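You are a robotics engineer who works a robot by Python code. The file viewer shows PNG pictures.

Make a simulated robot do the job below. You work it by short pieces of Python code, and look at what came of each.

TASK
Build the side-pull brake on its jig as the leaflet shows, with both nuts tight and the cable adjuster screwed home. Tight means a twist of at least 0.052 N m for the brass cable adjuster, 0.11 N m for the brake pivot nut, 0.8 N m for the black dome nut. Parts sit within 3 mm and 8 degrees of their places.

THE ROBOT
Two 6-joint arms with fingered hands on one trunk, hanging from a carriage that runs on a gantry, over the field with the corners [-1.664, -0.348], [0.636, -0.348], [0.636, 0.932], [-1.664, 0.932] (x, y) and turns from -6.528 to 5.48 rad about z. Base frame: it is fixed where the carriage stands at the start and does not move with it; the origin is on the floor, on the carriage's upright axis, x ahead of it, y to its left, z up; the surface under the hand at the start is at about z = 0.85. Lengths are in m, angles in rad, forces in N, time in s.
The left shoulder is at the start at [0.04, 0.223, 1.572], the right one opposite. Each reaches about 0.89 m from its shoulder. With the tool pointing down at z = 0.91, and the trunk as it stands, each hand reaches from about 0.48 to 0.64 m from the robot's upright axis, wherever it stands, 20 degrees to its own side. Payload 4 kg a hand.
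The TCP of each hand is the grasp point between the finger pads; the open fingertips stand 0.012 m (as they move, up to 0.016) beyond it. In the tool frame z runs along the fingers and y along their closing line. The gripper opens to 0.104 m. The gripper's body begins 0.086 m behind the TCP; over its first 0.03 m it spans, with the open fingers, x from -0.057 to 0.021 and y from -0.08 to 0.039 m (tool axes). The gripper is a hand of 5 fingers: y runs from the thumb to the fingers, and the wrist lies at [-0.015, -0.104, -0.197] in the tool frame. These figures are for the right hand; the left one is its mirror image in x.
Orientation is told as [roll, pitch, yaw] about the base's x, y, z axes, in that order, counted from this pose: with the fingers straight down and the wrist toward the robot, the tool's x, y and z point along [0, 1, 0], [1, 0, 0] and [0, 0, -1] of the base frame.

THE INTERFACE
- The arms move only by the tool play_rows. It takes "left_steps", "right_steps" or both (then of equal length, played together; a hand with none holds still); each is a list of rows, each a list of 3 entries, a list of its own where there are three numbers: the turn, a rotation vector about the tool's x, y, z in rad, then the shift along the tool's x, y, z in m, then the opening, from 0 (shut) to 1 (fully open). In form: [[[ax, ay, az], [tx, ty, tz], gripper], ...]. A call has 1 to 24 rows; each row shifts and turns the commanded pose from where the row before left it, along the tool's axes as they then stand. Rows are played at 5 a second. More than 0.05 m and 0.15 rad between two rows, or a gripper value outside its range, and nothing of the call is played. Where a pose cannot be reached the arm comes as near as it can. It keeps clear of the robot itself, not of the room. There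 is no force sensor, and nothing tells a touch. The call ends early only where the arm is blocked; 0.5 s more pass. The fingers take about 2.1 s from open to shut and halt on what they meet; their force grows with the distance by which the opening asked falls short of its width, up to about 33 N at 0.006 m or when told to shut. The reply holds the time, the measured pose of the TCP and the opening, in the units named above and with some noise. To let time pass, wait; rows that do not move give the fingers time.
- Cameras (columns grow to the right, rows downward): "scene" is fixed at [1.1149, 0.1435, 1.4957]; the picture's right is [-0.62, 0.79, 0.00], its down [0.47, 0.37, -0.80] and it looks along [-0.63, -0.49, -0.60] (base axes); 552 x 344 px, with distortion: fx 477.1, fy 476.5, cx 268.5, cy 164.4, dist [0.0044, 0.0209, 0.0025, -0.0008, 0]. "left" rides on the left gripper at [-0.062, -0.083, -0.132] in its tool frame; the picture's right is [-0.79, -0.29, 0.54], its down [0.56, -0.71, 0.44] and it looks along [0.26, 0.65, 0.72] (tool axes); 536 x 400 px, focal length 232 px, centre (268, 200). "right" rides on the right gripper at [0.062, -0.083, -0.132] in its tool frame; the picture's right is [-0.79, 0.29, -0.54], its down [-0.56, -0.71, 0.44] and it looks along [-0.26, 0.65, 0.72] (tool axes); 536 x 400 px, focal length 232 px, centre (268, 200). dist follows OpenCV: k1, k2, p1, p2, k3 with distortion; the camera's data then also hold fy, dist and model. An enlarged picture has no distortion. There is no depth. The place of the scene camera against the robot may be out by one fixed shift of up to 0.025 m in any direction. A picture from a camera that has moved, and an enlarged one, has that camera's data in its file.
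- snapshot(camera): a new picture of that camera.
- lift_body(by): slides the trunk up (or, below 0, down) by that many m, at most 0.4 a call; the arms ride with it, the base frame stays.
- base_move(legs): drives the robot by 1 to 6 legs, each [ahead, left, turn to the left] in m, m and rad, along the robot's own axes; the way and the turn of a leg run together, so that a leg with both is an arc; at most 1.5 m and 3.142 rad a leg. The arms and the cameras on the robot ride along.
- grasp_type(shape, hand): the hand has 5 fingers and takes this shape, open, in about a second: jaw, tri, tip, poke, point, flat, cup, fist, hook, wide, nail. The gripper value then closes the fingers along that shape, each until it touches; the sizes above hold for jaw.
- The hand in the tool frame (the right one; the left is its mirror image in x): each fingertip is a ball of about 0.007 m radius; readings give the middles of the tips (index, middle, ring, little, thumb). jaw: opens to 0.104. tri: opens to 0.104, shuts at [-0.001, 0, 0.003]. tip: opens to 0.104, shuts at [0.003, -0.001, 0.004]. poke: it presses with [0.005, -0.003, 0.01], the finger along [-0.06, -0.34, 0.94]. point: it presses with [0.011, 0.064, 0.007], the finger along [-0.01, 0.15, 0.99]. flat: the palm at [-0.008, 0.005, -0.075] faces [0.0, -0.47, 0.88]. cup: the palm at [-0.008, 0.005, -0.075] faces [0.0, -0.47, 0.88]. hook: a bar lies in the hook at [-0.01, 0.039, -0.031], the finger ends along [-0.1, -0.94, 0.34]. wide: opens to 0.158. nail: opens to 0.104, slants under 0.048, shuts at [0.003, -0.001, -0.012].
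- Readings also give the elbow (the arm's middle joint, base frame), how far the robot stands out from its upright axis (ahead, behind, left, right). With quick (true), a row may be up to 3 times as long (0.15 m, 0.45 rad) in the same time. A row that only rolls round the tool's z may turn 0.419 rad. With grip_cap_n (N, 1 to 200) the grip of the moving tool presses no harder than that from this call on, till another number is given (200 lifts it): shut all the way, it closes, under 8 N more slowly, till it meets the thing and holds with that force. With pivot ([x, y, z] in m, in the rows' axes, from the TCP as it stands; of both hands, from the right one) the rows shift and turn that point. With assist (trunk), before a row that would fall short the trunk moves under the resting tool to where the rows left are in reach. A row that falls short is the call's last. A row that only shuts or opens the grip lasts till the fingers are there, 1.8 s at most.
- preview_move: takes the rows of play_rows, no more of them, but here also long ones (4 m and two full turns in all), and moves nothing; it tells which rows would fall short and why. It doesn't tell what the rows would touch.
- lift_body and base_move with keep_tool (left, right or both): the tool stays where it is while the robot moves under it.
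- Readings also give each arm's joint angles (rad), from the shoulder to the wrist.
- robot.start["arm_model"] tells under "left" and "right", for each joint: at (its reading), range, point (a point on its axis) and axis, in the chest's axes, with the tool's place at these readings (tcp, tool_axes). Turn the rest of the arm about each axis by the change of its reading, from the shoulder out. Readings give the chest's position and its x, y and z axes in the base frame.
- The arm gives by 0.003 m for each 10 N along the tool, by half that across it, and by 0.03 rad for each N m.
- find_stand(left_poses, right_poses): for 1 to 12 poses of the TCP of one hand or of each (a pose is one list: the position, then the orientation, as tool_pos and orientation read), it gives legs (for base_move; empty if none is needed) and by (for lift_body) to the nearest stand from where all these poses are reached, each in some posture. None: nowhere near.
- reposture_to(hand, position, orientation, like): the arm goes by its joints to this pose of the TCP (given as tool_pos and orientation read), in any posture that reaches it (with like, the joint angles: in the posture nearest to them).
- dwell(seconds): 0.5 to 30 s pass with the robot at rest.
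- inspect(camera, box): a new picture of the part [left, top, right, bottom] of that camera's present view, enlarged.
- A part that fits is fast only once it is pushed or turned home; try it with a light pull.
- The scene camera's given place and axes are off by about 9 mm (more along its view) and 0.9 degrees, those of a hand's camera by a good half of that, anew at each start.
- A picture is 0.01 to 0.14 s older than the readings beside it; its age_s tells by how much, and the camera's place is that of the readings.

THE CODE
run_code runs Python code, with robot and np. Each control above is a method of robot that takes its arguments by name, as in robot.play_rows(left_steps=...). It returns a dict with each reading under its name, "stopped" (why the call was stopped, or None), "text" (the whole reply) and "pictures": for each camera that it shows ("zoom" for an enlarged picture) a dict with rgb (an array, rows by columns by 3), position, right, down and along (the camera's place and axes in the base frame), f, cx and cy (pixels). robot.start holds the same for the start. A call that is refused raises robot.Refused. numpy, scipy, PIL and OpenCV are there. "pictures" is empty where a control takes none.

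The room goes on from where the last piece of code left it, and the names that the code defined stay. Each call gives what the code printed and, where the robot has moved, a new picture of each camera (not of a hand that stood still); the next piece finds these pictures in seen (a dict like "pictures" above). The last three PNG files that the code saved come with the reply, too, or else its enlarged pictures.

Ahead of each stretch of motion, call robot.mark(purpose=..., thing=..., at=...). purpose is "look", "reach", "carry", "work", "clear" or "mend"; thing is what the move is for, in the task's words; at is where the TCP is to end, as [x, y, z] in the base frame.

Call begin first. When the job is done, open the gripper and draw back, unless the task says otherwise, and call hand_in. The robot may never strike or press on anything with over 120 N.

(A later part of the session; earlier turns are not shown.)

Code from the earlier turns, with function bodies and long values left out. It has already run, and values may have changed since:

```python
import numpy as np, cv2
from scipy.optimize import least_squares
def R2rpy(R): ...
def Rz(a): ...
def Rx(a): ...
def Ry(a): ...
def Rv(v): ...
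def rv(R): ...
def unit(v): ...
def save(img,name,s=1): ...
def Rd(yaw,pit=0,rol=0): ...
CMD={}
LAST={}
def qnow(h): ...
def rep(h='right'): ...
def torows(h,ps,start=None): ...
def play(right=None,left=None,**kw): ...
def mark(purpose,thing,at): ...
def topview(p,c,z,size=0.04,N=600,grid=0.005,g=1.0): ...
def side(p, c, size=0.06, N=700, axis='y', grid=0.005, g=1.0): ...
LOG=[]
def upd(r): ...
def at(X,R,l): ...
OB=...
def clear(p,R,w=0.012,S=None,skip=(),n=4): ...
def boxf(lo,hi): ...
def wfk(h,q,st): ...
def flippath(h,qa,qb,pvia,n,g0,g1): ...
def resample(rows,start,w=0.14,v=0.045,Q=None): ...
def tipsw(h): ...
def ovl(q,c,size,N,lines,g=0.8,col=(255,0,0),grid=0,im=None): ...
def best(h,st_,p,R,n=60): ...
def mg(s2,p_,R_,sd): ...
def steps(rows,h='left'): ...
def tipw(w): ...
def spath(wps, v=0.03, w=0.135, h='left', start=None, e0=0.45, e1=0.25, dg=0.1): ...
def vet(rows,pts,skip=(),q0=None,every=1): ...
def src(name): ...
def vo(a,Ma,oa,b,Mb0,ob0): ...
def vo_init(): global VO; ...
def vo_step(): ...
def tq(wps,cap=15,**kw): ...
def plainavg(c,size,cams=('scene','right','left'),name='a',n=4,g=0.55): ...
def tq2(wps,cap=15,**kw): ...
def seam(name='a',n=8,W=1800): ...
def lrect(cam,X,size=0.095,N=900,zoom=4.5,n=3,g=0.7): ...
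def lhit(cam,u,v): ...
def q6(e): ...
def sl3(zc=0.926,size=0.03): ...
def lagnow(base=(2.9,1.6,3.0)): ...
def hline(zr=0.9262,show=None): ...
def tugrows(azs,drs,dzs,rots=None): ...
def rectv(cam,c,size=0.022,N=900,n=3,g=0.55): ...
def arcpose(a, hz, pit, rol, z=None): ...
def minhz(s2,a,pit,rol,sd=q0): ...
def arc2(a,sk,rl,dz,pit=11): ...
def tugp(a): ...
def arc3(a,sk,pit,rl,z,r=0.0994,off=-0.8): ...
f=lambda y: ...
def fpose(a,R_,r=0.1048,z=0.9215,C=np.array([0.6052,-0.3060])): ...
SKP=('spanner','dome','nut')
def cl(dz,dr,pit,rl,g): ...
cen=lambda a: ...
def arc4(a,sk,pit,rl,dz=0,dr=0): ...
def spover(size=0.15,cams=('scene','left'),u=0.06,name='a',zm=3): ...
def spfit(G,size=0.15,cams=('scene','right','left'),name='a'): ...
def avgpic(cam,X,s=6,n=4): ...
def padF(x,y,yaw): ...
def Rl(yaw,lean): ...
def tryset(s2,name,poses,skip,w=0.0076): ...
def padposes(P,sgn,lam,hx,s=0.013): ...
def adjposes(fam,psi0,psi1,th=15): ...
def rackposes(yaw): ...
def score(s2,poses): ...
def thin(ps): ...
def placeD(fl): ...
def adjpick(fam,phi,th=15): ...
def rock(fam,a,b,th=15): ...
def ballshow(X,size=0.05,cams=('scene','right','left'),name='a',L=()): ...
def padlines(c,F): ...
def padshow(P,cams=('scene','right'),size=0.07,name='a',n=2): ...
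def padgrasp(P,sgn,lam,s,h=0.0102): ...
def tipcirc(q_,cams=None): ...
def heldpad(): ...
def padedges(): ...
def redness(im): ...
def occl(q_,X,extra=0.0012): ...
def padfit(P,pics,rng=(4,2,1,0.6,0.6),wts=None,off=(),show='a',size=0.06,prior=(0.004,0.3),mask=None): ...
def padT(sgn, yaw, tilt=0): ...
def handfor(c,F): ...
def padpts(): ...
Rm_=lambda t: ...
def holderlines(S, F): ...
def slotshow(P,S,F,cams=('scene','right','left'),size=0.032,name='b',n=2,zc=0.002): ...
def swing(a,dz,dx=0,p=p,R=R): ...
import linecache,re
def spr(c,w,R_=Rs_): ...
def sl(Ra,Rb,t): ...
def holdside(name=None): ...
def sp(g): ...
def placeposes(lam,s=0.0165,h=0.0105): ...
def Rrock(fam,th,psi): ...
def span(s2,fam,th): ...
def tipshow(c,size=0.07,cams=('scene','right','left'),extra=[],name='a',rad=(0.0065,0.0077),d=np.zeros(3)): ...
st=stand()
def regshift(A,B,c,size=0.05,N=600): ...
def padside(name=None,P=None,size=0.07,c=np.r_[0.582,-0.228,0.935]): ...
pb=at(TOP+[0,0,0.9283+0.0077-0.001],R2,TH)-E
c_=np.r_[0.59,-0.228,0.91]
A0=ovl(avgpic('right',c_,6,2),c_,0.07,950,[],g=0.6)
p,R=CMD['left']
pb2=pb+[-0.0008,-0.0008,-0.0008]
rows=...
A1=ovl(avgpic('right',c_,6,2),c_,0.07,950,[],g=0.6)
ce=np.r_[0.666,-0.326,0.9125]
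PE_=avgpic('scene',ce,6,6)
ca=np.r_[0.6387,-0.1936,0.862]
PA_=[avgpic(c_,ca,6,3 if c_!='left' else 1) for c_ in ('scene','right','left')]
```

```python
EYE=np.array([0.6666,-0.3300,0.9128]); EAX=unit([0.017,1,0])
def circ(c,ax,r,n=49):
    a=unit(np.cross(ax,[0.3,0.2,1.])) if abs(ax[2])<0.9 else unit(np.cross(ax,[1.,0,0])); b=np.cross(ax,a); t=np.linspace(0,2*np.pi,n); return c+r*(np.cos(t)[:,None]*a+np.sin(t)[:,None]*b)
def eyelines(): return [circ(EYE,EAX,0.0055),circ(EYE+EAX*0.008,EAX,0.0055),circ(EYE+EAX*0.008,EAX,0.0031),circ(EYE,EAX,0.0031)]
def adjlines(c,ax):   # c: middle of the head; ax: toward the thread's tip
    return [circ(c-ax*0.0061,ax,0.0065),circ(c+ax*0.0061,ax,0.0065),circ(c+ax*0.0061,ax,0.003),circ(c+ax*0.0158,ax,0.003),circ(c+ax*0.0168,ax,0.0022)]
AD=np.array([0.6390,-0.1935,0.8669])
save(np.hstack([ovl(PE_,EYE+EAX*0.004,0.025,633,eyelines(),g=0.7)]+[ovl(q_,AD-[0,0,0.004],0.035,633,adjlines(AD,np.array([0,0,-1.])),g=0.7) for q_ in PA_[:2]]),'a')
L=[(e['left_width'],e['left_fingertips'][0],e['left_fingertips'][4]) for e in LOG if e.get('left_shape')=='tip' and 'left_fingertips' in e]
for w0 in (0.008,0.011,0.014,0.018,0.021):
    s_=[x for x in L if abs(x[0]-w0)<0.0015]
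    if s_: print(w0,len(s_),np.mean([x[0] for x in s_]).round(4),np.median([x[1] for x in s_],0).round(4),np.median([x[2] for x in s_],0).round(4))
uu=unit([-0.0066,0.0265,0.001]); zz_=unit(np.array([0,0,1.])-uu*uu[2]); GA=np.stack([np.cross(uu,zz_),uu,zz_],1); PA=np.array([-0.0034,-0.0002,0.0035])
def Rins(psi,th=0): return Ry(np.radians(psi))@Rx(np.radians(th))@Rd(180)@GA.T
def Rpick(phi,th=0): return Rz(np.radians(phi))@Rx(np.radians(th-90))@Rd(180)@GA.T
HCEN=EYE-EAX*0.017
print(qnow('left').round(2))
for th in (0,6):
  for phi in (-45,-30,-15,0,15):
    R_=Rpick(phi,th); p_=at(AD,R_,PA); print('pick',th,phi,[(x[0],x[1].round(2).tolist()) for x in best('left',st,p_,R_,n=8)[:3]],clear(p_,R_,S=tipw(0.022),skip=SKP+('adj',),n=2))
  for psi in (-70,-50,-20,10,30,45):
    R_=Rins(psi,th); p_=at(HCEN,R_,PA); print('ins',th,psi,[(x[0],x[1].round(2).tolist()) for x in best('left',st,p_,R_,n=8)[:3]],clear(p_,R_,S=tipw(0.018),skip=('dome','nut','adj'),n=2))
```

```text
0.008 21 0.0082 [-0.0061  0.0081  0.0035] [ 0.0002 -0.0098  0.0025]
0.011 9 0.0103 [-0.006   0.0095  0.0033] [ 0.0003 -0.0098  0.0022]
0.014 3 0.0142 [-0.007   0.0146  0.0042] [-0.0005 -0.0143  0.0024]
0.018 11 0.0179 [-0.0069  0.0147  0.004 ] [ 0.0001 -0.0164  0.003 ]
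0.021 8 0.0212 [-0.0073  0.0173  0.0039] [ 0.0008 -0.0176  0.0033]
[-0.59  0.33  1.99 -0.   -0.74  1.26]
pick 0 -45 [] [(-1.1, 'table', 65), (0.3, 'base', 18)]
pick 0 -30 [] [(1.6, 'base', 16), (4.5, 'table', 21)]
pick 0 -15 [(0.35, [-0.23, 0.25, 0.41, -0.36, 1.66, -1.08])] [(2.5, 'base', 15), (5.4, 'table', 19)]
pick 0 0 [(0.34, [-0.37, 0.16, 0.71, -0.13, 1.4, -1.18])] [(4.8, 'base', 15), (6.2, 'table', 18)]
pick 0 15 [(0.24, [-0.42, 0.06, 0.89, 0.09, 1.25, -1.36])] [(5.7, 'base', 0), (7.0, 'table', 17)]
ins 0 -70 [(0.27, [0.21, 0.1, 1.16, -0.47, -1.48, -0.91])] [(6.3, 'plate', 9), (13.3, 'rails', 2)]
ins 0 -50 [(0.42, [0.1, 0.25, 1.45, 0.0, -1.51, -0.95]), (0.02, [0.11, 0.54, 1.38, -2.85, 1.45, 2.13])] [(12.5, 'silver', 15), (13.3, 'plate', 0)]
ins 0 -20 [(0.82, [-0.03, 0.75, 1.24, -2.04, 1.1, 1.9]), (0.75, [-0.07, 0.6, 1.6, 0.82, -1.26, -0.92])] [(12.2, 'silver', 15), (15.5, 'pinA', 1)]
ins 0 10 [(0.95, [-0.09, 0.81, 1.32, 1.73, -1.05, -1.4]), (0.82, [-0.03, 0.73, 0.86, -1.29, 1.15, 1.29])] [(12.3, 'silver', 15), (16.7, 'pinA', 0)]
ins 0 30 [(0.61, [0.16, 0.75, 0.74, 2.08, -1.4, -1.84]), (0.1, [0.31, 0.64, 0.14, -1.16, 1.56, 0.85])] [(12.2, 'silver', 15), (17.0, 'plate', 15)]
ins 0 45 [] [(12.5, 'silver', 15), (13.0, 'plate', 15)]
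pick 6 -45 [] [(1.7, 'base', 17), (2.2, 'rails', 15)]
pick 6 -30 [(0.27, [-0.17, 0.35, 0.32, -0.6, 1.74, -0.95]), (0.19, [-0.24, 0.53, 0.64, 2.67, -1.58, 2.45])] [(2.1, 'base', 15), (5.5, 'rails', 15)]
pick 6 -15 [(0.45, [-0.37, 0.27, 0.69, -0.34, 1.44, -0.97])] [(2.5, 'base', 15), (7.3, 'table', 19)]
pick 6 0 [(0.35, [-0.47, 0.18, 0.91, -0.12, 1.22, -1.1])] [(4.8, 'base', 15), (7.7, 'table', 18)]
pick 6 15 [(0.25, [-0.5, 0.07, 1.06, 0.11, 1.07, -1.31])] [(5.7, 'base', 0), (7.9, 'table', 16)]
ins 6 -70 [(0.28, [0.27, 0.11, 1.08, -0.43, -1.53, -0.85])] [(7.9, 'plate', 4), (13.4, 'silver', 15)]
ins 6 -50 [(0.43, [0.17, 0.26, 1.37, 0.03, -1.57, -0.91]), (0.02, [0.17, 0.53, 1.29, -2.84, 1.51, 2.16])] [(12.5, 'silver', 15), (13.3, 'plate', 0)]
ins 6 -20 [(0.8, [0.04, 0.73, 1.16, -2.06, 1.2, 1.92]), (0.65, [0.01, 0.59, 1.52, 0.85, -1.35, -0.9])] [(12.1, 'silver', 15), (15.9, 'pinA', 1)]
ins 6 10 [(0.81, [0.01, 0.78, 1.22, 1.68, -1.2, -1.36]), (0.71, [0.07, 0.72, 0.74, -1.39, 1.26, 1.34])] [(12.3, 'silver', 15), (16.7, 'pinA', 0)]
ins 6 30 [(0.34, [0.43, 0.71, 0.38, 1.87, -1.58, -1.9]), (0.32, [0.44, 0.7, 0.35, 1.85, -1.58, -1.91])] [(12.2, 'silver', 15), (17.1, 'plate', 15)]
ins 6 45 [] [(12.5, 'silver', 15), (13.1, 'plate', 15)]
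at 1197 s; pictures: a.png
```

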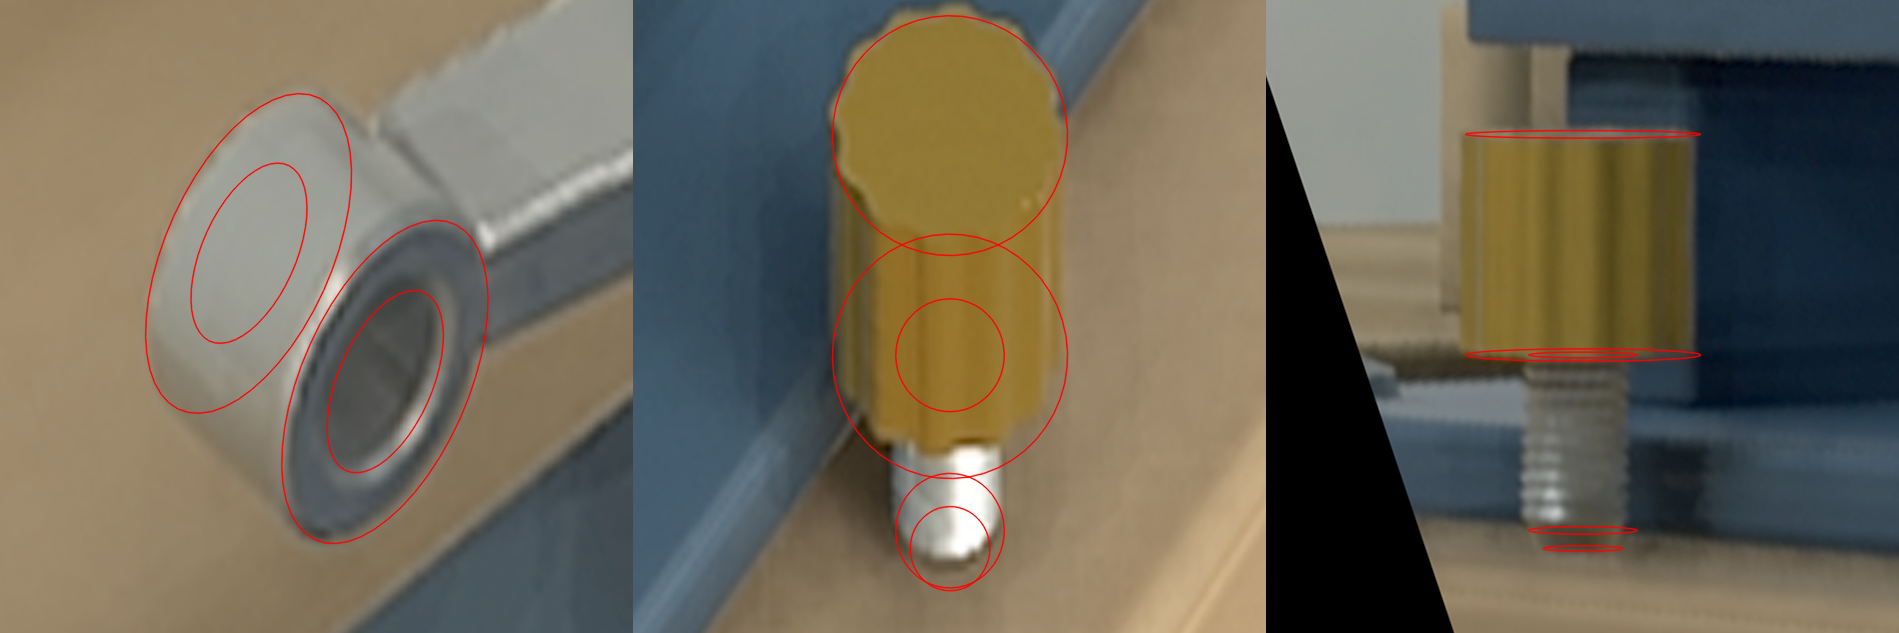

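```python
print(src('flippath')); print(src('resample')); print(src('mg'))
AD=np.array([0.6388,-0.1938,0.8670]); TH_=5
RP=Rpick(0,TH_); pP=at(AD,RP,PA); E=np.array([0.001,0.003,0.003])
pPre=pP-E+np.array([0,0.045,0.012]); b=best('left',st,pPre,RP,n=8); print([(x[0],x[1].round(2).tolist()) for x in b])
```

```text
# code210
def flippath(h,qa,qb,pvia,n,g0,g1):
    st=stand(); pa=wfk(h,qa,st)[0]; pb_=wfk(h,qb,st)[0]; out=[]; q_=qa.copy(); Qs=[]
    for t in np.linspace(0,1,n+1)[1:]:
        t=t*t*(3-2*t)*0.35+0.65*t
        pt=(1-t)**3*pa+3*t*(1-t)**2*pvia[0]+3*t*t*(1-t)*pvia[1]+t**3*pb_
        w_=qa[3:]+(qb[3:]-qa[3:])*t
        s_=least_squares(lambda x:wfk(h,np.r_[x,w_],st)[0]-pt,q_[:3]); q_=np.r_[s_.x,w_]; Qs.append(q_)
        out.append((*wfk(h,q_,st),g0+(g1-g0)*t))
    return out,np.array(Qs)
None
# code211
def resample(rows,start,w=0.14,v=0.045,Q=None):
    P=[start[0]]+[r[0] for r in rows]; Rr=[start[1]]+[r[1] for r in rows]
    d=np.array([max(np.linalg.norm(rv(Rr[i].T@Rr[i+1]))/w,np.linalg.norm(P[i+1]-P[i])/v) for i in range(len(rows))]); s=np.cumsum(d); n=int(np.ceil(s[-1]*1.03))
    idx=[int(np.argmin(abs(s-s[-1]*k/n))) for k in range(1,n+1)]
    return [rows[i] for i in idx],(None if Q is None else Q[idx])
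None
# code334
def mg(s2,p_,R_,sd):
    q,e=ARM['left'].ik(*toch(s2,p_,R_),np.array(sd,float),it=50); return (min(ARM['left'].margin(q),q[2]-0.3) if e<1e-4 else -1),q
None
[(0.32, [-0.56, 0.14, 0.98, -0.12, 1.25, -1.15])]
at 1197 s; pictures: none, as the robot has not moved
```

```python
p,R=CMD['left']; qT=b[0][1]
def carry2(start,qa,qT,pT,RT,via,g0,g1,n=120,w=0.132,v=0.035):
    p,R=start; rows,Q=flippath('left',qa,qT,via,n,g0,g1)
    f0=wfk('left',qa,st); dp=pT-rows[-1][0]; d0=p-f0[0]; dR=rv(RT@rows[-1][1].T); dR0=rv(R@f0[1].T)
    rows=[(p_+d0*(1-t)+dp*t,Rv(dR*t+dR0*(1-t))@R_,g_) for (p_,R_,g_),t in zip(rows,np.linspace(0,1,n+1)[1:])]
    return resample(rows,(p,R),w=w,v=v,Q=Q)
p1=p+[0,0,0.014]; qa=mg(st,p1,R,qnow('left'))[1]
rw,Q=carry2((p1,R),qa,qT,pPre,RP,(np.array([0.59,-0.24,1.04]),np.array([0.64,-0.11,0.97])),0.2,0.26)
rows=[(p+[0,0,0.005],R,0.2),(p1,R,0.2)]+rw
print(len(rows),steps(rows)); print([clear(a+E,b_,S=tipw(0.104*c),skip=SKP,n=1)[0][:2] for a,b_,c in rows]); print(Q.round(2))
```

```text
23 (np.float64(0.01532293601982688), np.float64(0.15140982258465488))
[(2.8, 'pad2'), (11.8, 'pad2'), (19.8, 'pad2'), (26.2, 'pad2'), (32.1, 'pad2'), (37.5, 'pad2'), (41.7, 'pad2'), (45.6, 'pad2'), (49.4, 'pad2'), (52.4, 'pad1'), (53.8, 'pad1'), (55.6, 'pad1'), (57.4, 'pad1'), (59.0, 'pad1'), (61.4, 'pad1'), (64.0, 'pad1'), (67.7, 'pad1'), (70.2, 'holderL'), (64.1, 'adj'), (56.9, 'adj'), (50.0, 'adj'), (42.5, 'adj'), (35.2, 'table')]
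[[-0.61  0.35  2.04 -0.   -0.71  1.18]
 [-0.64  0.38  2.06 -0.01 -0.65  1.1 ]
 [-0.68  0.4   2.07 -0.01 -0.57  1.01]
 [-0.71  0.43  2.08 -0.02 -0.5   0.92]
 [-0.74  0.46  2.08 -0.02 -0.43  0.84]
 [-0.77  0.49  2.09 -0.03 -0.36  0.76]
 [-0.8   0.51  2.08 -0.03 -0.29  0.67]
 [-0.84  0.54  2.08 -0.04 -0.2   0.56]
 [-0.87  0.56  2.07 -0.04 -0.12  0.47]
 [-0.9   0.58  2.05 -0.05 -0.02  0.36]
 [-0.93  0.57  2.02 -0.05  0.08  0.24]
 [-0.94  0.55  1.98 -0.06  0.17  0.13]
 [-0.95  0.49  1.92 -0.07  0.31 -0.04]
 [-0.95  0.43  1.85 -0.07  0.43 -0.18]
 [-0.93  0.35  1.76 -0.08  0.57 -0.34]
 [-0.9   0.3   1.67 -0.09  0.68 -0.48]
 [-0.86  0.25  1.56 -0.1   0.79 -0.6 ]
 [-0.8   0.21  1.44 -0.1   0.92 -0.75]
 [-0.73  0.18  1.3  -0.11  1.03 -0.88]
 [-0.65  0.16  1.15 -0.12  1.14 -1.02]
 [-0.56  0.14  0.98 -0.12  1.25 -1.15]]
at 1197 s; pictures: none, as the robot has not moved
```

```python
rw,Q=carry2((p1,R),qa,qT,pPre,RP,(np.array([0.59,-0.24,1.03]),np.array([0.64,-0.11,0.96])),0.2,0.26,n=300,w=0.135)
rows=[(p+[0,0,0.005],R,0.2),(p1,R,0.2)]+rw+[(pP-E+[0,0.035,0.006],RP,0.26),(pP-E+[0,0.027,0.003],RP,0.26),(pP-E+[0,0.024,0.002],RP,0.26)]
print(len(rows),steps(rows),min(clear(a+E,b_,S=tipw(0.104*c),skip=SKP,n=1)[0][:2] for a,b_,c in rows[1:]))
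pv=robot.preview_move(left_steps=torows('left',rows[:24])); print(pv['text'][:600])
```

```text
26 (np.float64(0.01369225102870691), np.float64(0.13361157459009368)) (11.8, 'pad2')
left hand would fall short: row 12, 13, 14, 15, 16, 17, 18, 19 (row 12: the arm can't take that pose from this posture; short by 0.01 m and 0.122 rad; another posture of the arm reaches the last pose; with assist the robot looks for a place from which the rows are in reach)
left fingertips at the last pose, as now bent (base frame): [[0.623, -0.158, 0.873], [0.649, -0.108, 0.889], [0.656, -0.102, 0.904], [0.663, -0.097, 0.92], [0.659, -0.158, 0.871]]
at 1197 s; pictures: scene
```

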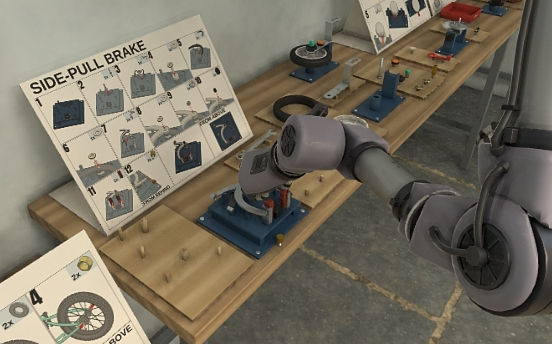

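```python
def tryvia(v1,v2,w=0.135):
    rw,Q=carry2((p1,R),qa,qT,pPre,RP,(np.array(v1),np.array(v2)),0.2,0.26,n=200,w=w)
    rows=[(p+[0,0,0.005],R,0.2),(p1,R,0.2)]+rw
    pv=robot.preview_move(left_steps=torows('left',rows[:24])); i=np.argmin(abs(Q[:,4]))
    print(v1,v2,len(rows),Q[i].round(2),min(clear(a+E,b_,S=tipw(0.104*c),skip=SKP,n=1)[0][:2] for a,b_,c in rows[3:]),pv['text'].split('\n')[0][:170]); return rows
for v1,v2 in (((0.60,-0.28,1.02),(0.64,-0.20,0.98)),((0.62,-0.26,1.01),(0.66,-0.17,0.96)),((0.58,-0.26,1.0),(0.60,-0.16,0.96)),((0.62,-0.30,1.05),(0.66,-0.24,1.0))):
    rr=tryvia(v1,v2)
print(robot.start['arm_model']['left'])
```

```text
(0.6, -0.28, 1.02) (0.64, -0.2, 0.98) 23 [-0.79  0.57  1.97 -0.04 -0.04  0.38] (23.1, 'pad2') left hand would fall short: row 12, 13, 14, 15, 16, 17, 18, 19, 20, 21 (row 12: the arm can't take that pose from this posture; short by 0.005 m and 0.122 rad; another po
(0.62, -0.26, 1.01) (0.66, -0.17, 0.96) 23 [-0.86  0.61  1.94 -0.05  0.04  0.28] (20.7, 'pad2') left hand would fall short: row 12, 13, 14, 15, 16, 17, 18, 19, 20, 21 (row 12: the arm can't take that pose from this posture; short by 0.005 m and 0.122 rad; another po
(0.58, -0.26, 1.0) (0.6, -0.16, 0.96) 22 [-0.78  0.4   1.95 -0.05 -0.    0.34] (20.1, 'pad2') left hand would fall short: row 11, 12 (row 11: the arm can't take that pose from this posture; short by 0.006 m and 0.122 rad; another posture of the arm reaches the las
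(0.62, -0.3, 1.05) (0.66, -0.24, 1.0) 24 [-0.83  0.78  1.97 -0.05  0.01  0.32] (25.0, 'pad1') left hand would fall short: row 13, 14, 16, 17, 18, 19, 20, 21, 22 (row 13: the arm can't take that pose from this posture; short by 0.005 m and 0.122 rad; another postur
{'at': [0.5613, -0.27663, 0.0, 0.69429, 2.681, 0.65886, -2.79165], 'range': [[-1.15192, 2.96706], [-0.40143, 2.56563], [0.0, 0.0], [0.03491, 2.51327], [-2.86234, 2.86234], [-2.00713, 2.00713], [-3.00197, 3.00197]], 'point': [[0.04, 0.1524, 0.0], [0.04, 0.223, 0.0], [0.0929, 0.1948, -0.0841], [0.2418, 0.129, -0.2641], [0.3245, 0.103, -0.3205], [0.5038, 0.0001, -0.3933], [0.5369, 0.0001, -0.4372]], 'axis': [[0.0, -1.0, 0.0], [0.8466, 0.0, 0.5322], [0.0, 0.0, 0.0], [-0.1454, -0.962, 0.2312], [-0.9352, 0.2099, 0.2853], [0.2738, 0.9394, 0.2063], [-0.6019, 0.0001, 0.7986]], 'slides': [False, False, False, False, False, False, False], 'tcp': [0.6082, -0.0149, -0.5905], 'tool_axes': [[0.0, 1.0, -0.0001], [1.0, 0.0, 0.0], [0.0, -0.0001, -1.0]]}
at 1197 s; pictures: scene
```

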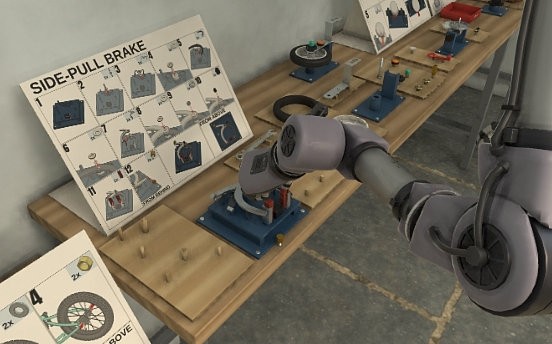

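```python
ks=[k for k,v in linecache.cache.items() if k.startswith('code') and len(v)>2 and re.search(r'(flippath|carry)\(|reposture_to',''.join(v[2]))]
print(ks)
prev=None
for i,e in enumerate(LOG):
    k=[x for x in e if 'joint' in x and 'left' in x]
    if k:
        q=np.array(e[k[0]]); 
        if prev is not None and q[5]*prev[5]<0: print(i,e.get('time',e.get('t')),prev.round(2),q.round(2),e.get('stopped'))
        prev=q
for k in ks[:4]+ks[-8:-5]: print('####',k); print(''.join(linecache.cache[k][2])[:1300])
```

```text
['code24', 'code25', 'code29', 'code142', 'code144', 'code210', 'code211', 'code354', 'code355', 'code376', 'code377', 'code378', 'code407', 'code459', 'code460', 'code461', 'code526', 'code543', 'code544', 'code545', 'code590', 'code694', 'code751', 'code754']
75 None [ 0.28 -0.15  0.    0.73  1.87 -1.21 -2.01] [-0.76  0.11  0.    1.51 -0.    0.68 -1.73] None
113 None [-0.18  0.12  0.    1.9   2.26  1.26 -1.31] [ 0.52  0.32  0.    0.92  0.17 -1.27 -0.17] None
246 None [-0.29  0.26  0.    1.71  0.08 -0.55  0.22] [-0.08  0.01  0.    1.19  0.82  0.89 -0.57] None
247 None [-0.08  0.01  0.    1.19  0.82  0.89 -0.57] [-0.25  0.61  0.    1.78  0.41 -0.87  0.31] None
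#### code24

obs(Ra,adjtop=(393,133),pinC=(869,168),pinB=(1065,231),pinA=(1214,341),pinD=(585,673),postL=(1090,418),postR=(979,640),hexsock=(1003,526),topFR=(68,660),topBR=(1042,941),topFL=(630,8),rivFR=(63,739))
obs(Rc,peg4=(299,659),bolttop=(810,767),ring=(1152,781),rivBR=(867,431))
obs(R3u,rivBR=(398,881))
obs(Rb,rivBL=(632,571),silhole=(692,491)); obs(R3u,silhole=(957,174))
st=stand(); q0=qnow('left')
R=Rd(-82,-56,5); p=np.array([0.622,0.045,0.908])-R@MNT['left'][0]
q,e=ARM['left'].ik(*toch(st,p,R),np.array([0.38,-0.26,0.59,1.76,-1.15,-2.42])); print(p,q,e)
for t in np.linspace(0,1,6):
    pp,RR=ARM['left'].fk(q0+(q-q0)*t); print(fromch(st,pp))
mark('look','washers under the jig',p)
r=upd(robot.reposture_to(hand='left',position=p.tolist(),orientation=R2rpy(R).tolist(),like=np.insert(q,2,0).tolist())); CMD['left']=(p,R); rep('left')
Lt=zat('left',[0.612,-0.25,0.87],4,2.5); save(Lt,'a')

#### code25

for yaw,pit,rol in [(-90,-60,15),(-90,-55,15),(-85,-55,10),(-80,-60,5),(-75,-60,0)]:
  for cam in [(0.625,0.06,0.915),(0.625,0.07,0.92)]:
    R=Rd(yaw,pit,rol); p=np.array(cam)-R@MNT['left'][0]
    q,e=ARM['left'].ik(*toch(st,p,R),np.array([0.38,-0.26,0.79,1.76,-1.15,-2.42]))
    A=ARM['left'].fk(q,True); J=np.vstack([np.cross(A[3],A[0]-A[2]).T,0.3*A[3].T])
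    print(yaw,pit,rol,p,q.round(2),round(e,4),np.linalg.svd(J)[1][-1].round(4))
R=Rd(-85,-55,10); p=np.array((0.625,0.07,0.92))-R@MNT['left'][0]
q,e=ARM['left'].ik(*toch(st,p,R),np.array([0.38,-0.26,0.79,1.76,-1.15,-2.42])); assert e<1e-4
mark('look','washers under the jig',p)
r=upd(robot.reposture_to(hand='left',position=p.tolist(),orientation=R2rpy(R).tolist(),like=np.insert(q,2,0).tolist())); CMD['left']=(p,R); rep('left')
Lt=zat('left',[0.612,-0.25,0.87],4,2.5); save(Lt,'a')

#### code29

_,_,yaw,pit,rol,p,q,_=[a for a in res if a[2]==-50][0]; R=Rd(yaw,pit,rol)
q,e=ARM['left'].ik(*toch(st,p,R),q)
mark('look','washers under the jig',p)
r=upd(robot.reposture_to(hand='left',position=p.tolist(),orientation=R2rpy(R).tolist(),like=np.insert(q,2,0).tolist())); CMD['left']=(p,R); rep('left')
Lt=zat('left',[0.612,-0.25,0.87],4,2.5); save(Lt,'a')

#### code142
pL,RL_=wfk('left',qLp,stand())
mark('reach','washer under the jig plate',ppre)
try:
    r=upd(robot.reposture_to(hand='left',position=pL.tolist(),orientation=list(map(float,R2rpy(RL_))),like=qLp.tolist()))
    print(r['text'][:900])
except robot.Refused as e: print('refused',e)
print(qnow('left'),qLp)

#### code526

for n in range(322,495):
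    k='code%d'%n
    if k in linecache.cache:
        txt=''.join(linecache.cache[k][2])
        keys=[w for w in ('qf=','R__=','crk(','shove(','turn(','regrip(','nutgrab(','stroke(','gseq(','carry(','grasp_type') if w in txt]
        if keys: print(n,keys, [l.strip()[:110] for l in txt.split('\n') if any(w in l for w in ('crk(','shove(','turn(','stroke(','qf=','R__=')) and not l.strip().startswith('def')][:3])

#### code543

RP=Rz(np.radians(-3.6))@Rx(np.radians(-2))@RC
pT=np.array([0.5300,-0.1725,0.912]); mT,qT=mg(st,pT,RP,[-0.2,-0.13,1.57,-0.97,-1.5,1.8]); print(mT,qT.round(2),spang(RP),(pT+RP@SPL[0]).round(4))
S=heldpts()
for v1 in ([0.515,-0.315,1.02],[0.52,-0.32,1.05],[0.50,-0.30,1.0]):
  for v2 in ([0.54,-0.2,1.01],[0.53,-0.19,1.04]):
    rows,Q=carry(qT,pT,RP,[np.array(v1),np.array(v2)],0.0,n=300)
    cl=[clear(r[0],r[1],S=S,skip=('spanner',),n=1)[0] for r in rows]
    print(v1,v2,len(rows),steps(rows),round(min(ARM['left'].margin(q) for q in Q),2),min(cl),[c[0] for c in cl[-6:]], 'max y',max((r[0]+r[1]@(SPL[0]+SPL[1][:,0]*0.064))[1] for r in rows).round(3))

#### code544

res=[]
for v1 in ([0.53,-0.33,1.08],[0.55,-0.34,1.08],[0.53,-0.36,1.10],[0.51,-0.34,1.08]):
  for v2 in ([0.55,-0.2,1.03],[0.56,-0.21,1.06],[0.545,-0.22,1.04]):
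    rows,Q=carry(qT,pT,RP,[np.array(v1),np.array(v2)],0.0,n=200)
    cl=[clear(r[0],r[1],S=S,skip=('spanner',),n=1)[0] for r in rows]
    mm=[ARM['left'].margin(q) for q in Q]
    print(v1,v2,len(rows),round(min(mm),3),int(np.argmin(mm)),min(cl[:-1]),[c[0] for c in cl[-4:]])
at 1197 s; pictures: none, as the robot has not moved
```

```python
def jpath(qa,qb,pts,skip=SKP,n=13,E=np.zeros(3)):
    o=[]
    for t in np.linspace(0,1,n):
        p_,R_=wfk('left',qa+(qb-qa)*t,st); c=clear(p_+E,R_,S=pts,skip=skip,n=1)[0]; o.append((p_.round(3).tolist(),c[0],c[1]))
    return o
for lift in ([0,0,0.025],[0,0.01,0.05]):
  for off in ([0,0.045,0.012],[0,0.05,0.04]):
    qa=mg(st,p+lift,R,qnow('left'))[1]; qb=mg(st,pP-E+off,RP,qT)[1]
    print(lift,off); print(jpath(qa,qb,tipw(0.024)))
```

```text
[0, 0, 0.025] [0, 0.045, 0.012]
[([0.588, -0.248, 0.957], 20.0, 'pad2'), ([0.589, -0.251, 0.937], -2.4, 'pad2'), ([0.592, -0.252, 0.918], -7.9, 'pad2'), ([0.595, -0.252, 0.901], -12.8, 'block'), ([0.599, -0.25, 0.885], -14.1, 'block'), ([0.604, -0.246, 0.873], -10.2, 'plate'), ([0.609, -0.24, 0.863], -12.2, 'base'), ([0.614, -0.232, 0.857], -16.1, 'base'), ([0.619, -0.221, 0.854], -15.9, 'adj'), ([0.623, -0.208, 0.855], -13.4, 'table'), ([0.628, -0.191, 0.86], -7.3, 'table'), ([0.633, -0.172, 0.868], 6.0, 'table'), ([0.639, -0.149, 0.88], 31.2, 'table')]
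[0, 0, 0.025] [0, 0.05, 0.04]
[([0.588, -0.248, 0.957], 20.0, 'pad2'), ([0.588, -0.249, 0.94], 0.9, 'pad2'), ([0.59, -0.248, 0.924], -9.7, 'pad2'), ([0.592, -0.245, 0.91], -3.8, 'block'), ([0.596, -0.242, 0.898], -10.9, 'block'), ([0.6, -0.237, 0.888], -9.4, 'plate'), ([0.605, -0.231, 0.881], -11.1, 'holderL'), ([0.61, -0.223, 0.877], -11.7, 'pad2'), ([0.615, -0.212, 0.877], -8.8, 'adj'), ([0.62, -0.2, 0.88], -10.3, 'adj'), ([0.626, -0.184, 0.886], -2.5, 'adj'), ([0.632, -0.165, 0.895], 18.7, 'adj'), ([0.639, -0.144, 0.908], 45.0, 'adj')]
[0, 0.01, 0.05] [0, 0.045, 0.012]
[([0.588, -0.238, 0.982], 45.0, 'pad2'), ([0.589, -0.243, 0.959], 20.3, 'pad2'), ([0.591, -0.246, 0.938], -3.2, 'pad2'), ([0.595, -0.247, 0.919], -1.1, 'pad2'), ([0.599, -0.247, 0.901], -14.9, 'block'), ([0.604, -0.244, 0.886], -11.2, 'block'), ([0.609, -0.239, 0.874], -9.4, 'plate'), ([0.614, -0.231, 0.865], -12.0, 'pad2'), ([0.619, -0.221, 0.861], -15.4, 'adj'), ([0.624, -0.208, 0.859], -11.7, 'base'), ([0.628, -0.192, 0.862], -6.7, 'adj'), ([0.633, -0.172, 0.869], 6.8, 'table'), ([0.639, -0.149, 0.88], 31.2, 'table')]
[0, 0.01, 0.05] [0, 0.05, 0.04]
[([0.588, -0.238, 0.982], 45.0, 'pad2'), ([0.588, -0.241, 0.963], 23.7, 'pad2'), ([0.589, -0.241, 0.945], 3.5, 'pad2'), ([0.592, -0.24, 0.928], -4.2, 'pad2'), ([0.595, -0.238, 0.914], -1.9, 'block'), ([0.6, -0.235, 0.902], -6.0, 'block'), ([0.605, -0.229, 0.893], -9.5, 'plate'), ([0.61, -0.222, 0.886], -10.9, 'pad2'), ([0.615, -0.212, 0.884], -3.5, 'adj'), ([0.62, -0.2, 0.884], -7.3, 'adj'), ([0.626, -0.184, 0.889], -0.4, 'adj'), ([0.632, -0.166, 0.897], 19.4, 'adj'), ([0.639, -0.144, 0.908], 45.0, 'adj')]
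at 1197 s; pictures: none, as the robot has not moved
```

```python
def flip2(start,qa,qb,pT,RT,via,g0,g1,n=240,w=0.135,v=0.035,hw=0.10,dq4=0.0):
    pa=wfk('left',qa,st)[0]; pb_=wfk('left',qb,st)[0]; out=[]; q_=qa.copy(); Qs=[]; t0=-qa[4]/(qb[4]-qa[4])
    T=np.linspace(0,1,n+1); sp_=np.clip((abs(T-t0)-hw*0.5)/hw,0,1); S_=np.cumsum(sp_); S_=(S_-S_[0])/(S_[-1]-S_[0])
    f0=wfk('left',qa,st); f1=wfk('left',qb,st); d0=start[0]-f0[0]; d1=pT-f1[0]; r0=rv(start[1]@f0[1].T); r1=rv(RT@f1[1].T)
    for t,s in zip(T[1:],S_[1:]):
        pt=(1-t)**3*pa+3*t*(1-t)**2*via[0]+3*t*t*(1-t)*via[1]+t**3*pb_
        w_=np.array([qa[3]+(qb[3]-qa[3])*s,qa[4]+(qb[4]-qa[4])*t,qa[5]+(qb[5]-qa[5])*s])
        q_=np.r_[least_squares(lambda x:wfk('left',np.r_[x,w_],st)[0]-pt,q_[:3]).x,w_]; Qs.append(q_); p_,R_=wfk('left',q_,st)
        a=max(0,1-t/(t0*0.6)); b=max(0,1-(1-t)/((1-t0)*0.6))
        out.append((p_+d0*a+d1*b,Rv(r0*a+r1*b)@R_,g0+(g1-g0)*t))
    return resample(out,start,w=w,v=v,Q=np.array(Qs))
qa=mg(st,p1,R,qnow('left'))[1]; print(np.degrees(rv(R@wfk('left',qa,st)[1].T)),st,LAST['chest axes'])
for v1,v2,w in (((0.59,-0.25,1.03),(0.64,-0.14,0.96),0.135),((0.59,-0.25,1.03),(0.64,-0.14,0.96),0.143),((0.58,-0.26,1.01),(0.61,-0.16,0.96),0.14)):
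    rw,Q=flip2((p1,R),qa,qT,pPre,RP,(np.array(v1),np.array(v2)),0.2,0.26,w=w)
    rows=[(p+[0,0,0.005],R,0.2),(p1,R,0.2)]+rw; i=np.argmin(abs(Q[:,4]))
    pv=robot.preview_move(left_steps=torows('left',rows[:24])); print(len(rows),np.round(steps(rows),3),Q[i-1:i+2,4].round(2),i+3,pv['text'].split('\n')[0][:200])
```

```text
[-0. -0.  0.] (0.4238, 0.1992, np.float64(-2.027198658041269), 1.4728) [[-0.4407, -0.8977, 0.0001], [0.8977, -0.4407, 0.0004], [-0.0003, 0.0002, 1.0]]
23 [0.019 0.139] [-0.13  0.1   0.28] 12 left hand would fall short: row 12, 13, 14, 15, 16, 17, 18, 19, 21 (row 12: the arm can't take that pose from this posture; short by 0.017 m and 0.122 rad; another posture of the arm reaches the last 
22 [0.022 0.144] [-0.22 -0.04  0.21] 11 left hand would fall short: row 11, 12, 13, 14, 15, 16, 17, 18 (row 11: the arm can't take that pose from this posture; short by 0.007 m and 0.07 rad; another posture of the arm reaches the last pose;
22 [0.017 0.146] [-0.16  0.09  0.27] 11 left hand would fall short: row 11, 12, 13, 14, 15, 16, 17, 18 (row 11: the arm can't take that pose from this posture; short by 0.013 m and 0.105 rad; another posture of the arm reaches the last pose
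at 1197 s; pictures: scene
```

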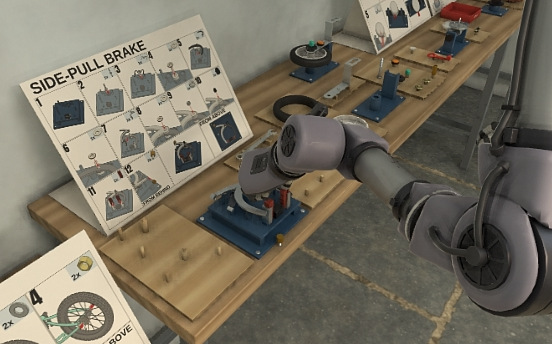

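```python
rw,Q=carry2((p1,R),qa,qT,pPre,RP,(np.array([0.60,-0.235,1.06]),np.array([0.64,-0.11,0.99])),0.2,0.26,n=300,w=0.135)
for i0 in (3,5,6):
  for i1 in (14,17,len(Q)-1):
    jp=jpath(Q[i0],Q[i1],tipw(0.026),n=11); print(i0,i1,Q[i0].round(2),Q[i1].round(2),rw[i0][0].round(3),rw[i1][0].round(3),min((x[1],x[2]) for x in jp),min(x[0][2] for x in jp))
```

```text
3 14 [-0.72  0.46  2.1  -0.02 -0.52  0.94] [-1.    0.54  1.9  -0.07  0.43 -0.17] [ 0.594 -0.238  0.981] [ 0.624 -0.164  0.984] (34.0, 'pad1') 0.971
3 17 [-0.72  0.46  2.1  -0.02 -0.52  0.94] [-0.88  0.28  1.6  -0.1   0.79 -0.6 ] [ 0.594 -0.238  0.981] [ 0.634 -0.144  0.947] (12.9, 'pad2') 0.937
3 21 [-0.72  0.46  2.1  -0.02 -0.52  0.94] [-0.56  0.14  0.98 -0.12  1.25 -1.15] [ 0.594 -0.238  0.981] [ 0.639 -0.149  0.88 ] (-12.6, 'pad1') 0.871
5 14 [-0.79  0.54  2.11 -0.02 -0.38  0.79] [-1.    0.54  1.9  -0.07  0.43 -0.17] [ 0.598 -0.23   0.993] [ 0.624 -0.164  0.984] (42.8, 'pad1') 0.979
5 17 [-0.79  0.54  2.11 -0.02 -0.38  0.79] [-0.88  0.28  1.6  -0.1   0.79 -0.6 ] [ 0.598 -0.23   0.993] [ 0.634 -0.144  0.947] (22.7, 'pad1') 0.944
5 21 [-0.79  0.54  2.11 -0.02 -0.38  0.79] [-0.56  0.14  0.98 -0.12  1.25 -1.15] [ 0.598 -0.23   0.993] [ 0.639 -0.149  0.88 ] (-9.6, 'plate') 0.877
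6 14 [-0.82  0.58  2.12 -0.03 -0.32  0.71] [-1.    0.54  1.9  -0.07  0.43 -0.17] [ 0.6   -0.225  0.997] [ 0.624 -0.164  0.984] (46.6, 'pad1') 0.981
6 17 [-0.82  0.58  2.12 -0.03 -0.32  0.71] [-0.88  0.28  1.6  -0.1   0.79 -0.6 ] [ 0.6   -0.225  0.997] [ 0.634 -0.144  0.947] (26.4, 'pad1') 0.946
6 21 [-0.82  0.58  2.12 -0.03 -0.32  0.71] [-0.56  0.14  0.98 -0.12  1.25 -1.15] [ 0.6   -0.225  0.997] [ 0.639 -0.149  0.88 ] (-8.4, 'plate') 0.878
at 1197 s; pictures: none, as the robot has not moved
```

```python
rw,Q=carry2((p1,R),qa,qT,pPre,RP,(np.array([0.60,-0.255,1.06]),np.array([0.64,-0.14,0.99])),0.2,0.2,n=300,w=0.135)
i0=int(np.argmin(abs(Q[:,4]+0.45))); i1=int(np.argmin(abs(Q[:,4]-0.55)))
jp=jpath(Q[i0],Q[i1],tipw(0.022),n=11); print(i0,i1,Q[i0].round(2),Q[i1].round(2),min((x[1],x[2]) for x in jp))
assert min(x[1] for x in jp)>30
mark('reach','brass cable adjuster',pP)
r=play(left=[(p+[0,0,0.005],R,0.2),(p1,R,0.2)]+rw[:i0+1])
def repos(p_,R_,q_):
    r=upd(robot.reposture_to(hand='left',position=[float(x) for x in p_],orientation=[float(x) for x in R2rpy(R_)],like=np.insert(q_,2,0).tolist())); CMD['left']=(p_,R_); rep('left'); return r
r=repos(rw[i1][0],rw[i1][1],Q[i1])
rows=[(a,b_,min(0.26,0.2+0.03*(i+1))) for i,(a,b_,c) in enumerate(rw[i1+1:])]+[(pP-E+[0,0.035,0.006],RP,0.26),(pP-E+[0,0.028,0.003],RP,0.26),(pP-E+[0,0.025,0.002],RP,0.26)]
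q_=vet([(a+E,b_,c) for a,b_,c in rows],lambda g:tipw(g*0.104),skip=SKP)
print(robot.preview_move(left_steps=torows('left',rows))['text'].split('\n')[0][:300])
```

```text
4 15 [-0.73  0.5   2.09 -0.02 -0.46  0.88] [-0.93  0.46  1.8  -0.08  0.54 -0.3 ] (25.8, 'pad1')
Traceback (most recent call last):
  File "code759", line 4, in <module>
    assert min(x[1] for x in jp)>30
           ^^^^^^^^^^^^^^^^^^^^^^^^
AssertionError
at 1197 s; pictures: none, as the robot has not moved
```

```python
i0=int(np.argmin(abs(Q[:,4]+0.40))); i1=int(np.argmin(abs(Q[:,4]-0.43)))
jp=jpath(Q[i0],Q[i1],tipw(0.022),n=11); print(i0,i1,Q[i0].round(2),Q[i1].round(2),min((x[1],x[2]) for x in jp))
assert min(x[1] for x in jp)>30
mark('reach','brass cable adjuster',pP)
r=play(left=[(p+[0,0,0.005],R,0.2),(p1,R,0.2)]+rw[:i0+1])
def repos(p_,R_,q_):
    r=upd(robot.reposture_to(hand='left',position=[float(x) for x in p_],orientation=[float(x) for x in R2rpy(R_)],like=np.insert(q_,2,0).tolist())); CMD['left']=(p_,R_); rep('left'); return r
r=repos(rw[i1][0],rw[i1][1],Q[i1])
rows=[(a,b_,min(0.26,0.2+0.03*(i+1))) for i,(a,b_,c) in enumerate(rw[i1+1:])]+[(pP-E+[0,0.035,0.006],RP,0.26),(pP-E+[0,0.028,0.003],RP,0.26),(pP-E+[0,0.025,0.002],RP,0.26)]
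q_=vet([(a+E,b_,c) for a,b_,c in rows],lambda g:tipw(g*0.104),skip=SKP)
print(robot.preview_move(left_steps=torows('left',rows))['text'].split('\n')[0][:300])
```

```text
5 14 [-0.76  0.53  2.1  -0.02 -0.39  0.8 ] [-0.95  0.57  1.88 -0.07  0.41 -0.15] (36.8, 'pad1')
left t=1198.9 pos [ 0.5996 -0.2336  0.9957] rpy [ -13.5  -14.9 -107. ] w 0.0206 err mm [1.8 6.9 3.4] deg [-0.12 -0.14 -0.04] q [-0.79  0.55  2.1  -0.08 -0.37  0.86] zc 1.4728
left t=1200.6 pos [ 0.6225 -0.1828  0.9849] rpy [  33.8  -28.4 -167.1] w 0.0206 err mm [-1.3  1.2 -0.8] deg [-0.03  0.03  0.12] q [-0.95  0.56  1.88 -0.07  0.41 -0.15] zc 1.4728
10 rows, step [0.019 0.133] min margin 0.2 q end [-0.51  0.16  0.91 -0.12  1.27 -1.14]
  clear [(57.0, 'pad1'), (58.0, 'pad1'), (60.0, 'holderL'), (57.0, 'adj'), (47.7, 'adj'), (40.3, 'adj'), (35.2, 'table'), (23.7, 'table'), (16.6, 'table'), (14.0, 'table')]
every row is in reach
at 1201 s; pictures: scene, left
```

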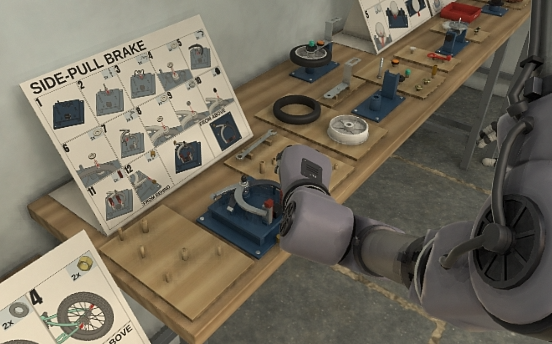

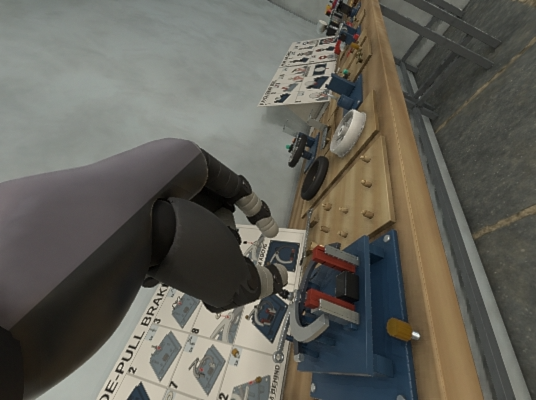

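```python
n=len(rows); rows2=[(a+np.array([0.0015,0.002,0.003])*min(1,(i+1)/5),b_,c) for i,(a,b_,c) in enumerate(rows)]
r=play(left=rows2)
T=tipsw('left')[[0,4]]; print((T-AD)*1000)
tipshow(AD+[0,0.008,0],0.07,extra=adjlines(AD,np.array([0,0,-1.])))
```

```text
left t=1203.0 pos [ 0.6396 -0.1661  0.8713] rpy [ 84.9 -14.  179.2] w 0.0257 err mm [-0.4  0.5 -1.3] deg [-0.07 -0.11  0.1 ] q [-0.5   0.16  0.91 -0.12  1.26 -1.14] zc 1.4728
[[-20.2639  24.0897   2.1994]
 [ 21.5699  23.9905  -0.7437]]
at 1203 s; pictures: scene, left, a.png
```

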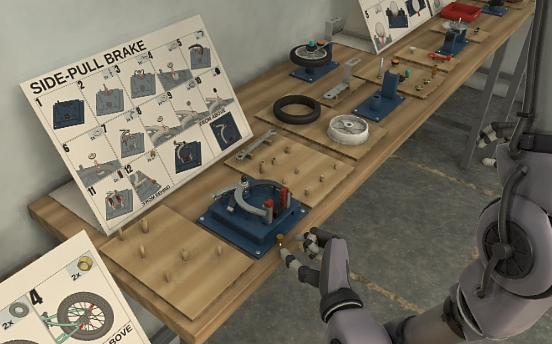

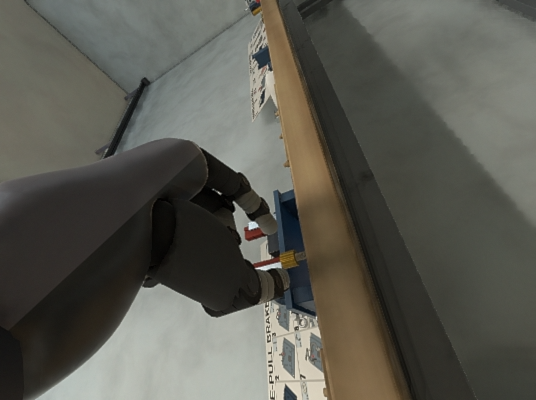

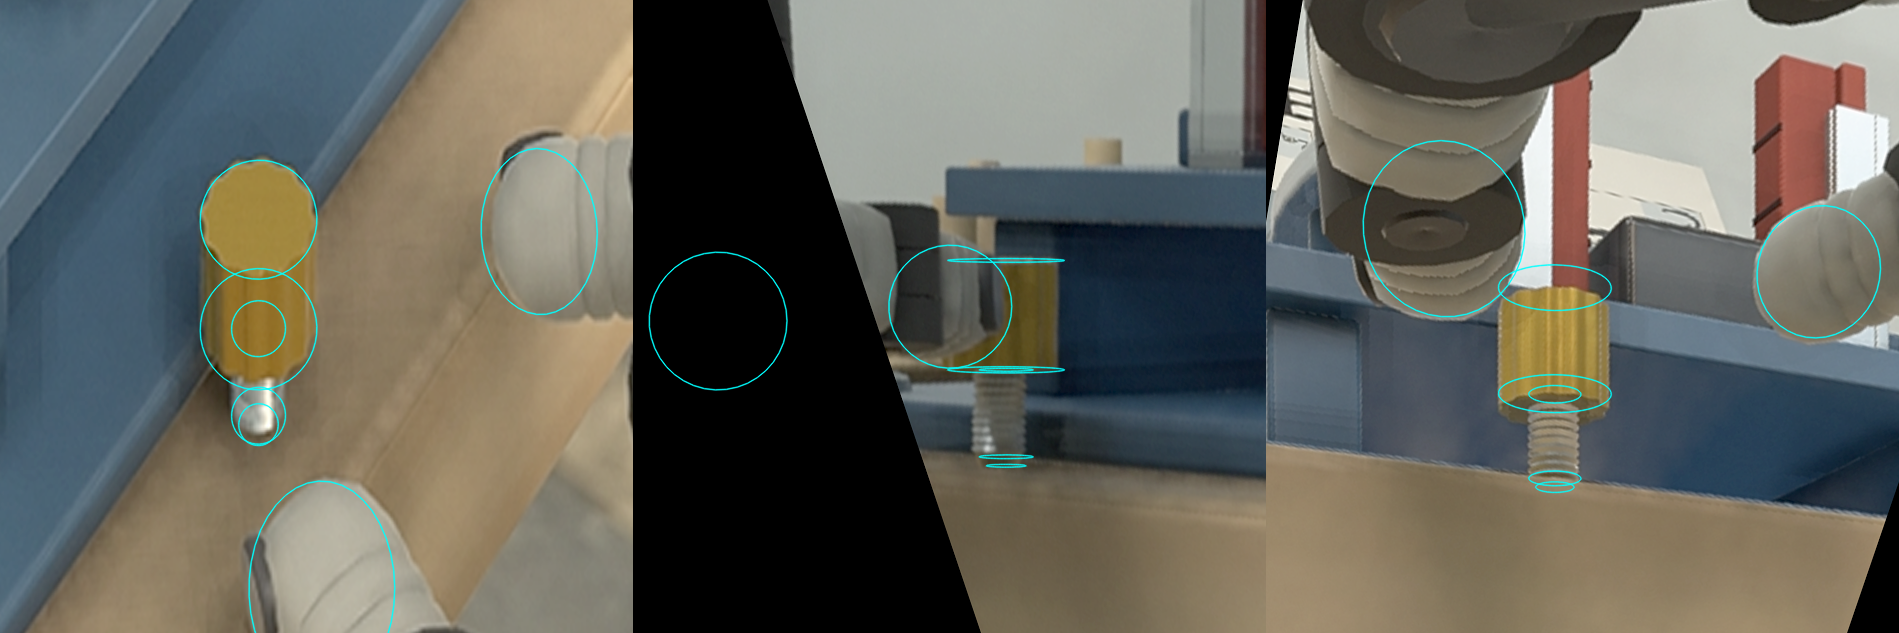

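```python
p,R=CMD['left']; p1=p+[0,-0.0243,-0.0017]
rows=spath([(p1,R,0.22)],v=0.007); rows+=[rows[-1]]
r=play(left=rows,grip_cap_n=8)
T=tipsw('left')[[0,4]]; print((T-AD)*1000)
tipshow(AD,0.055,extra=adjlines(AD,np.array([0,0,-1.])))
```

```text
left t=1204.5 pos [ 0.6394 -0.1907  0.8699] rpy [ 84.9 -13.9 179.2] w 0.0239 err mm [-0.6  0.2 -1. ] deg [-0.04 -0.19  0.1 ] q [-0.45  0.18  0.88 -0.12  1.24 -1.12] zc 1.4728
[[-18.3456  -0.9684   0.5696]
 [ 19.5292   0.8068  -2.6048]]
at 1205 s; pictures: scene, left, a.png
```

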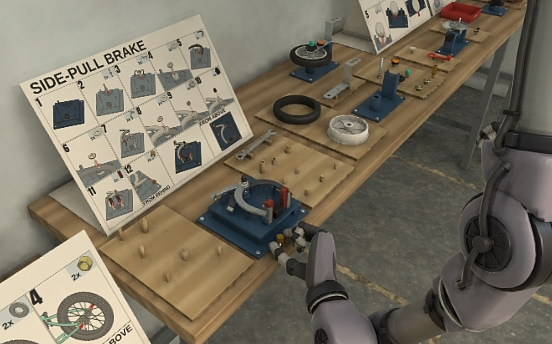

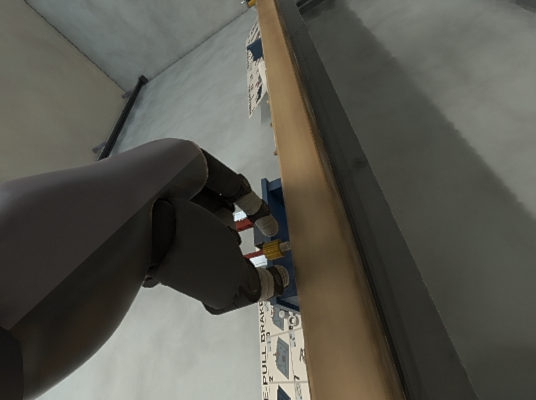

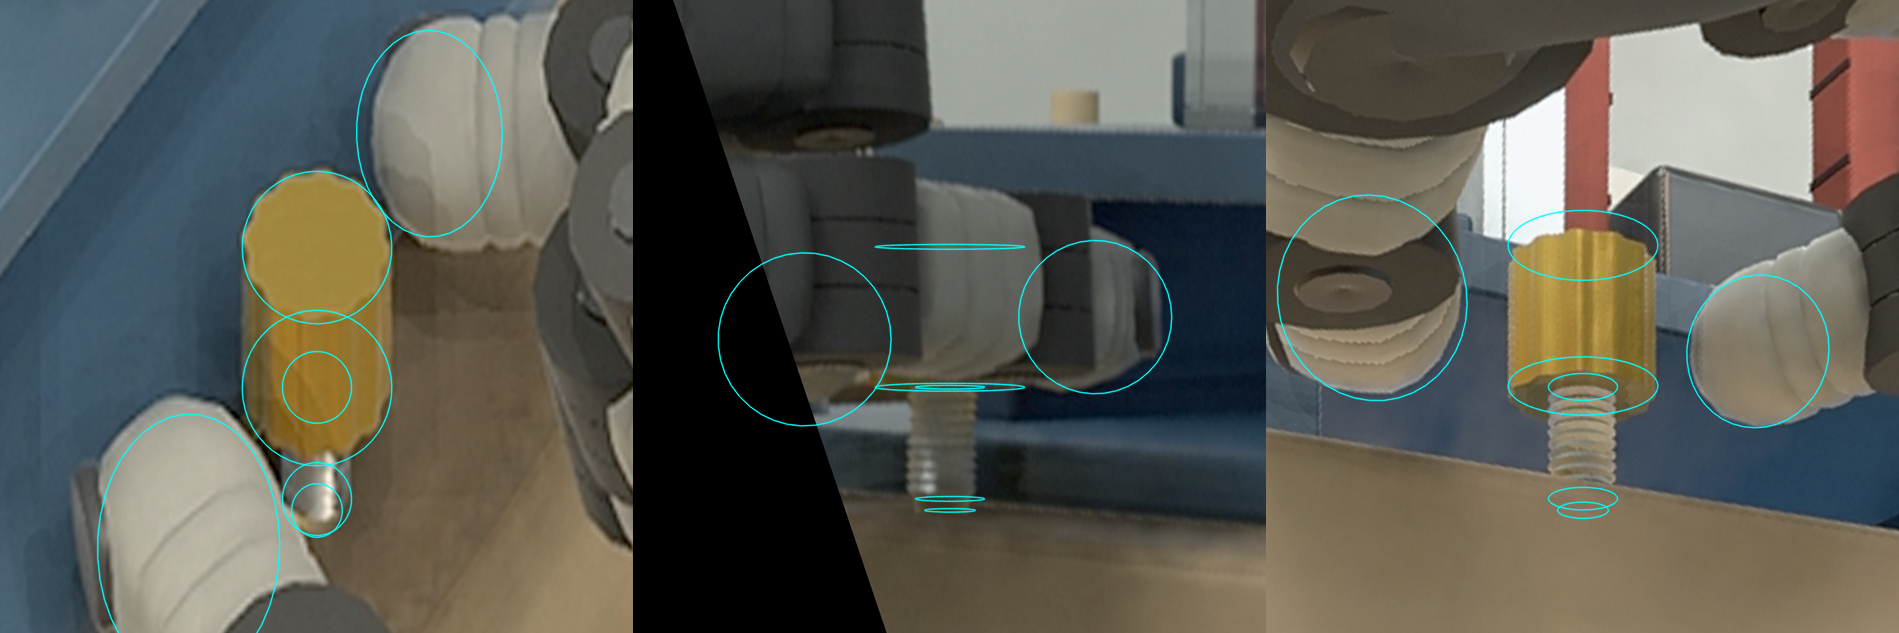

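```python
p,R=CMD['left']
r=play(left=[(p,R,0.17),(p,R,0.0)],grip_cap_n=7)
T=tipsw('left')[[0,4]]; print(LAST['left_width'],(T-AD)*1000)
tipshow(AD,0.05,extra=adjlines(AD,np.array([0,0,-1.])))
```

```text
left t=1206.4 pos [ 0.6394 -0.1906  0.8698] rpy [ 84.9 -13.9 179.3] w 0.0094 err mm [-0.6  0.3 -1.1] deg [-0.03 -0.19  0.1 ] q [-0.45  0.18  0.88 -0.12  1.24 -1.12] zc 1.4728
0.0094 [[-10.5026   0.6014  -1.1976]
 [ 11.4253  -0.3368   0.856 ]]
at 1206 s; pictures: scene, left, a.png
```

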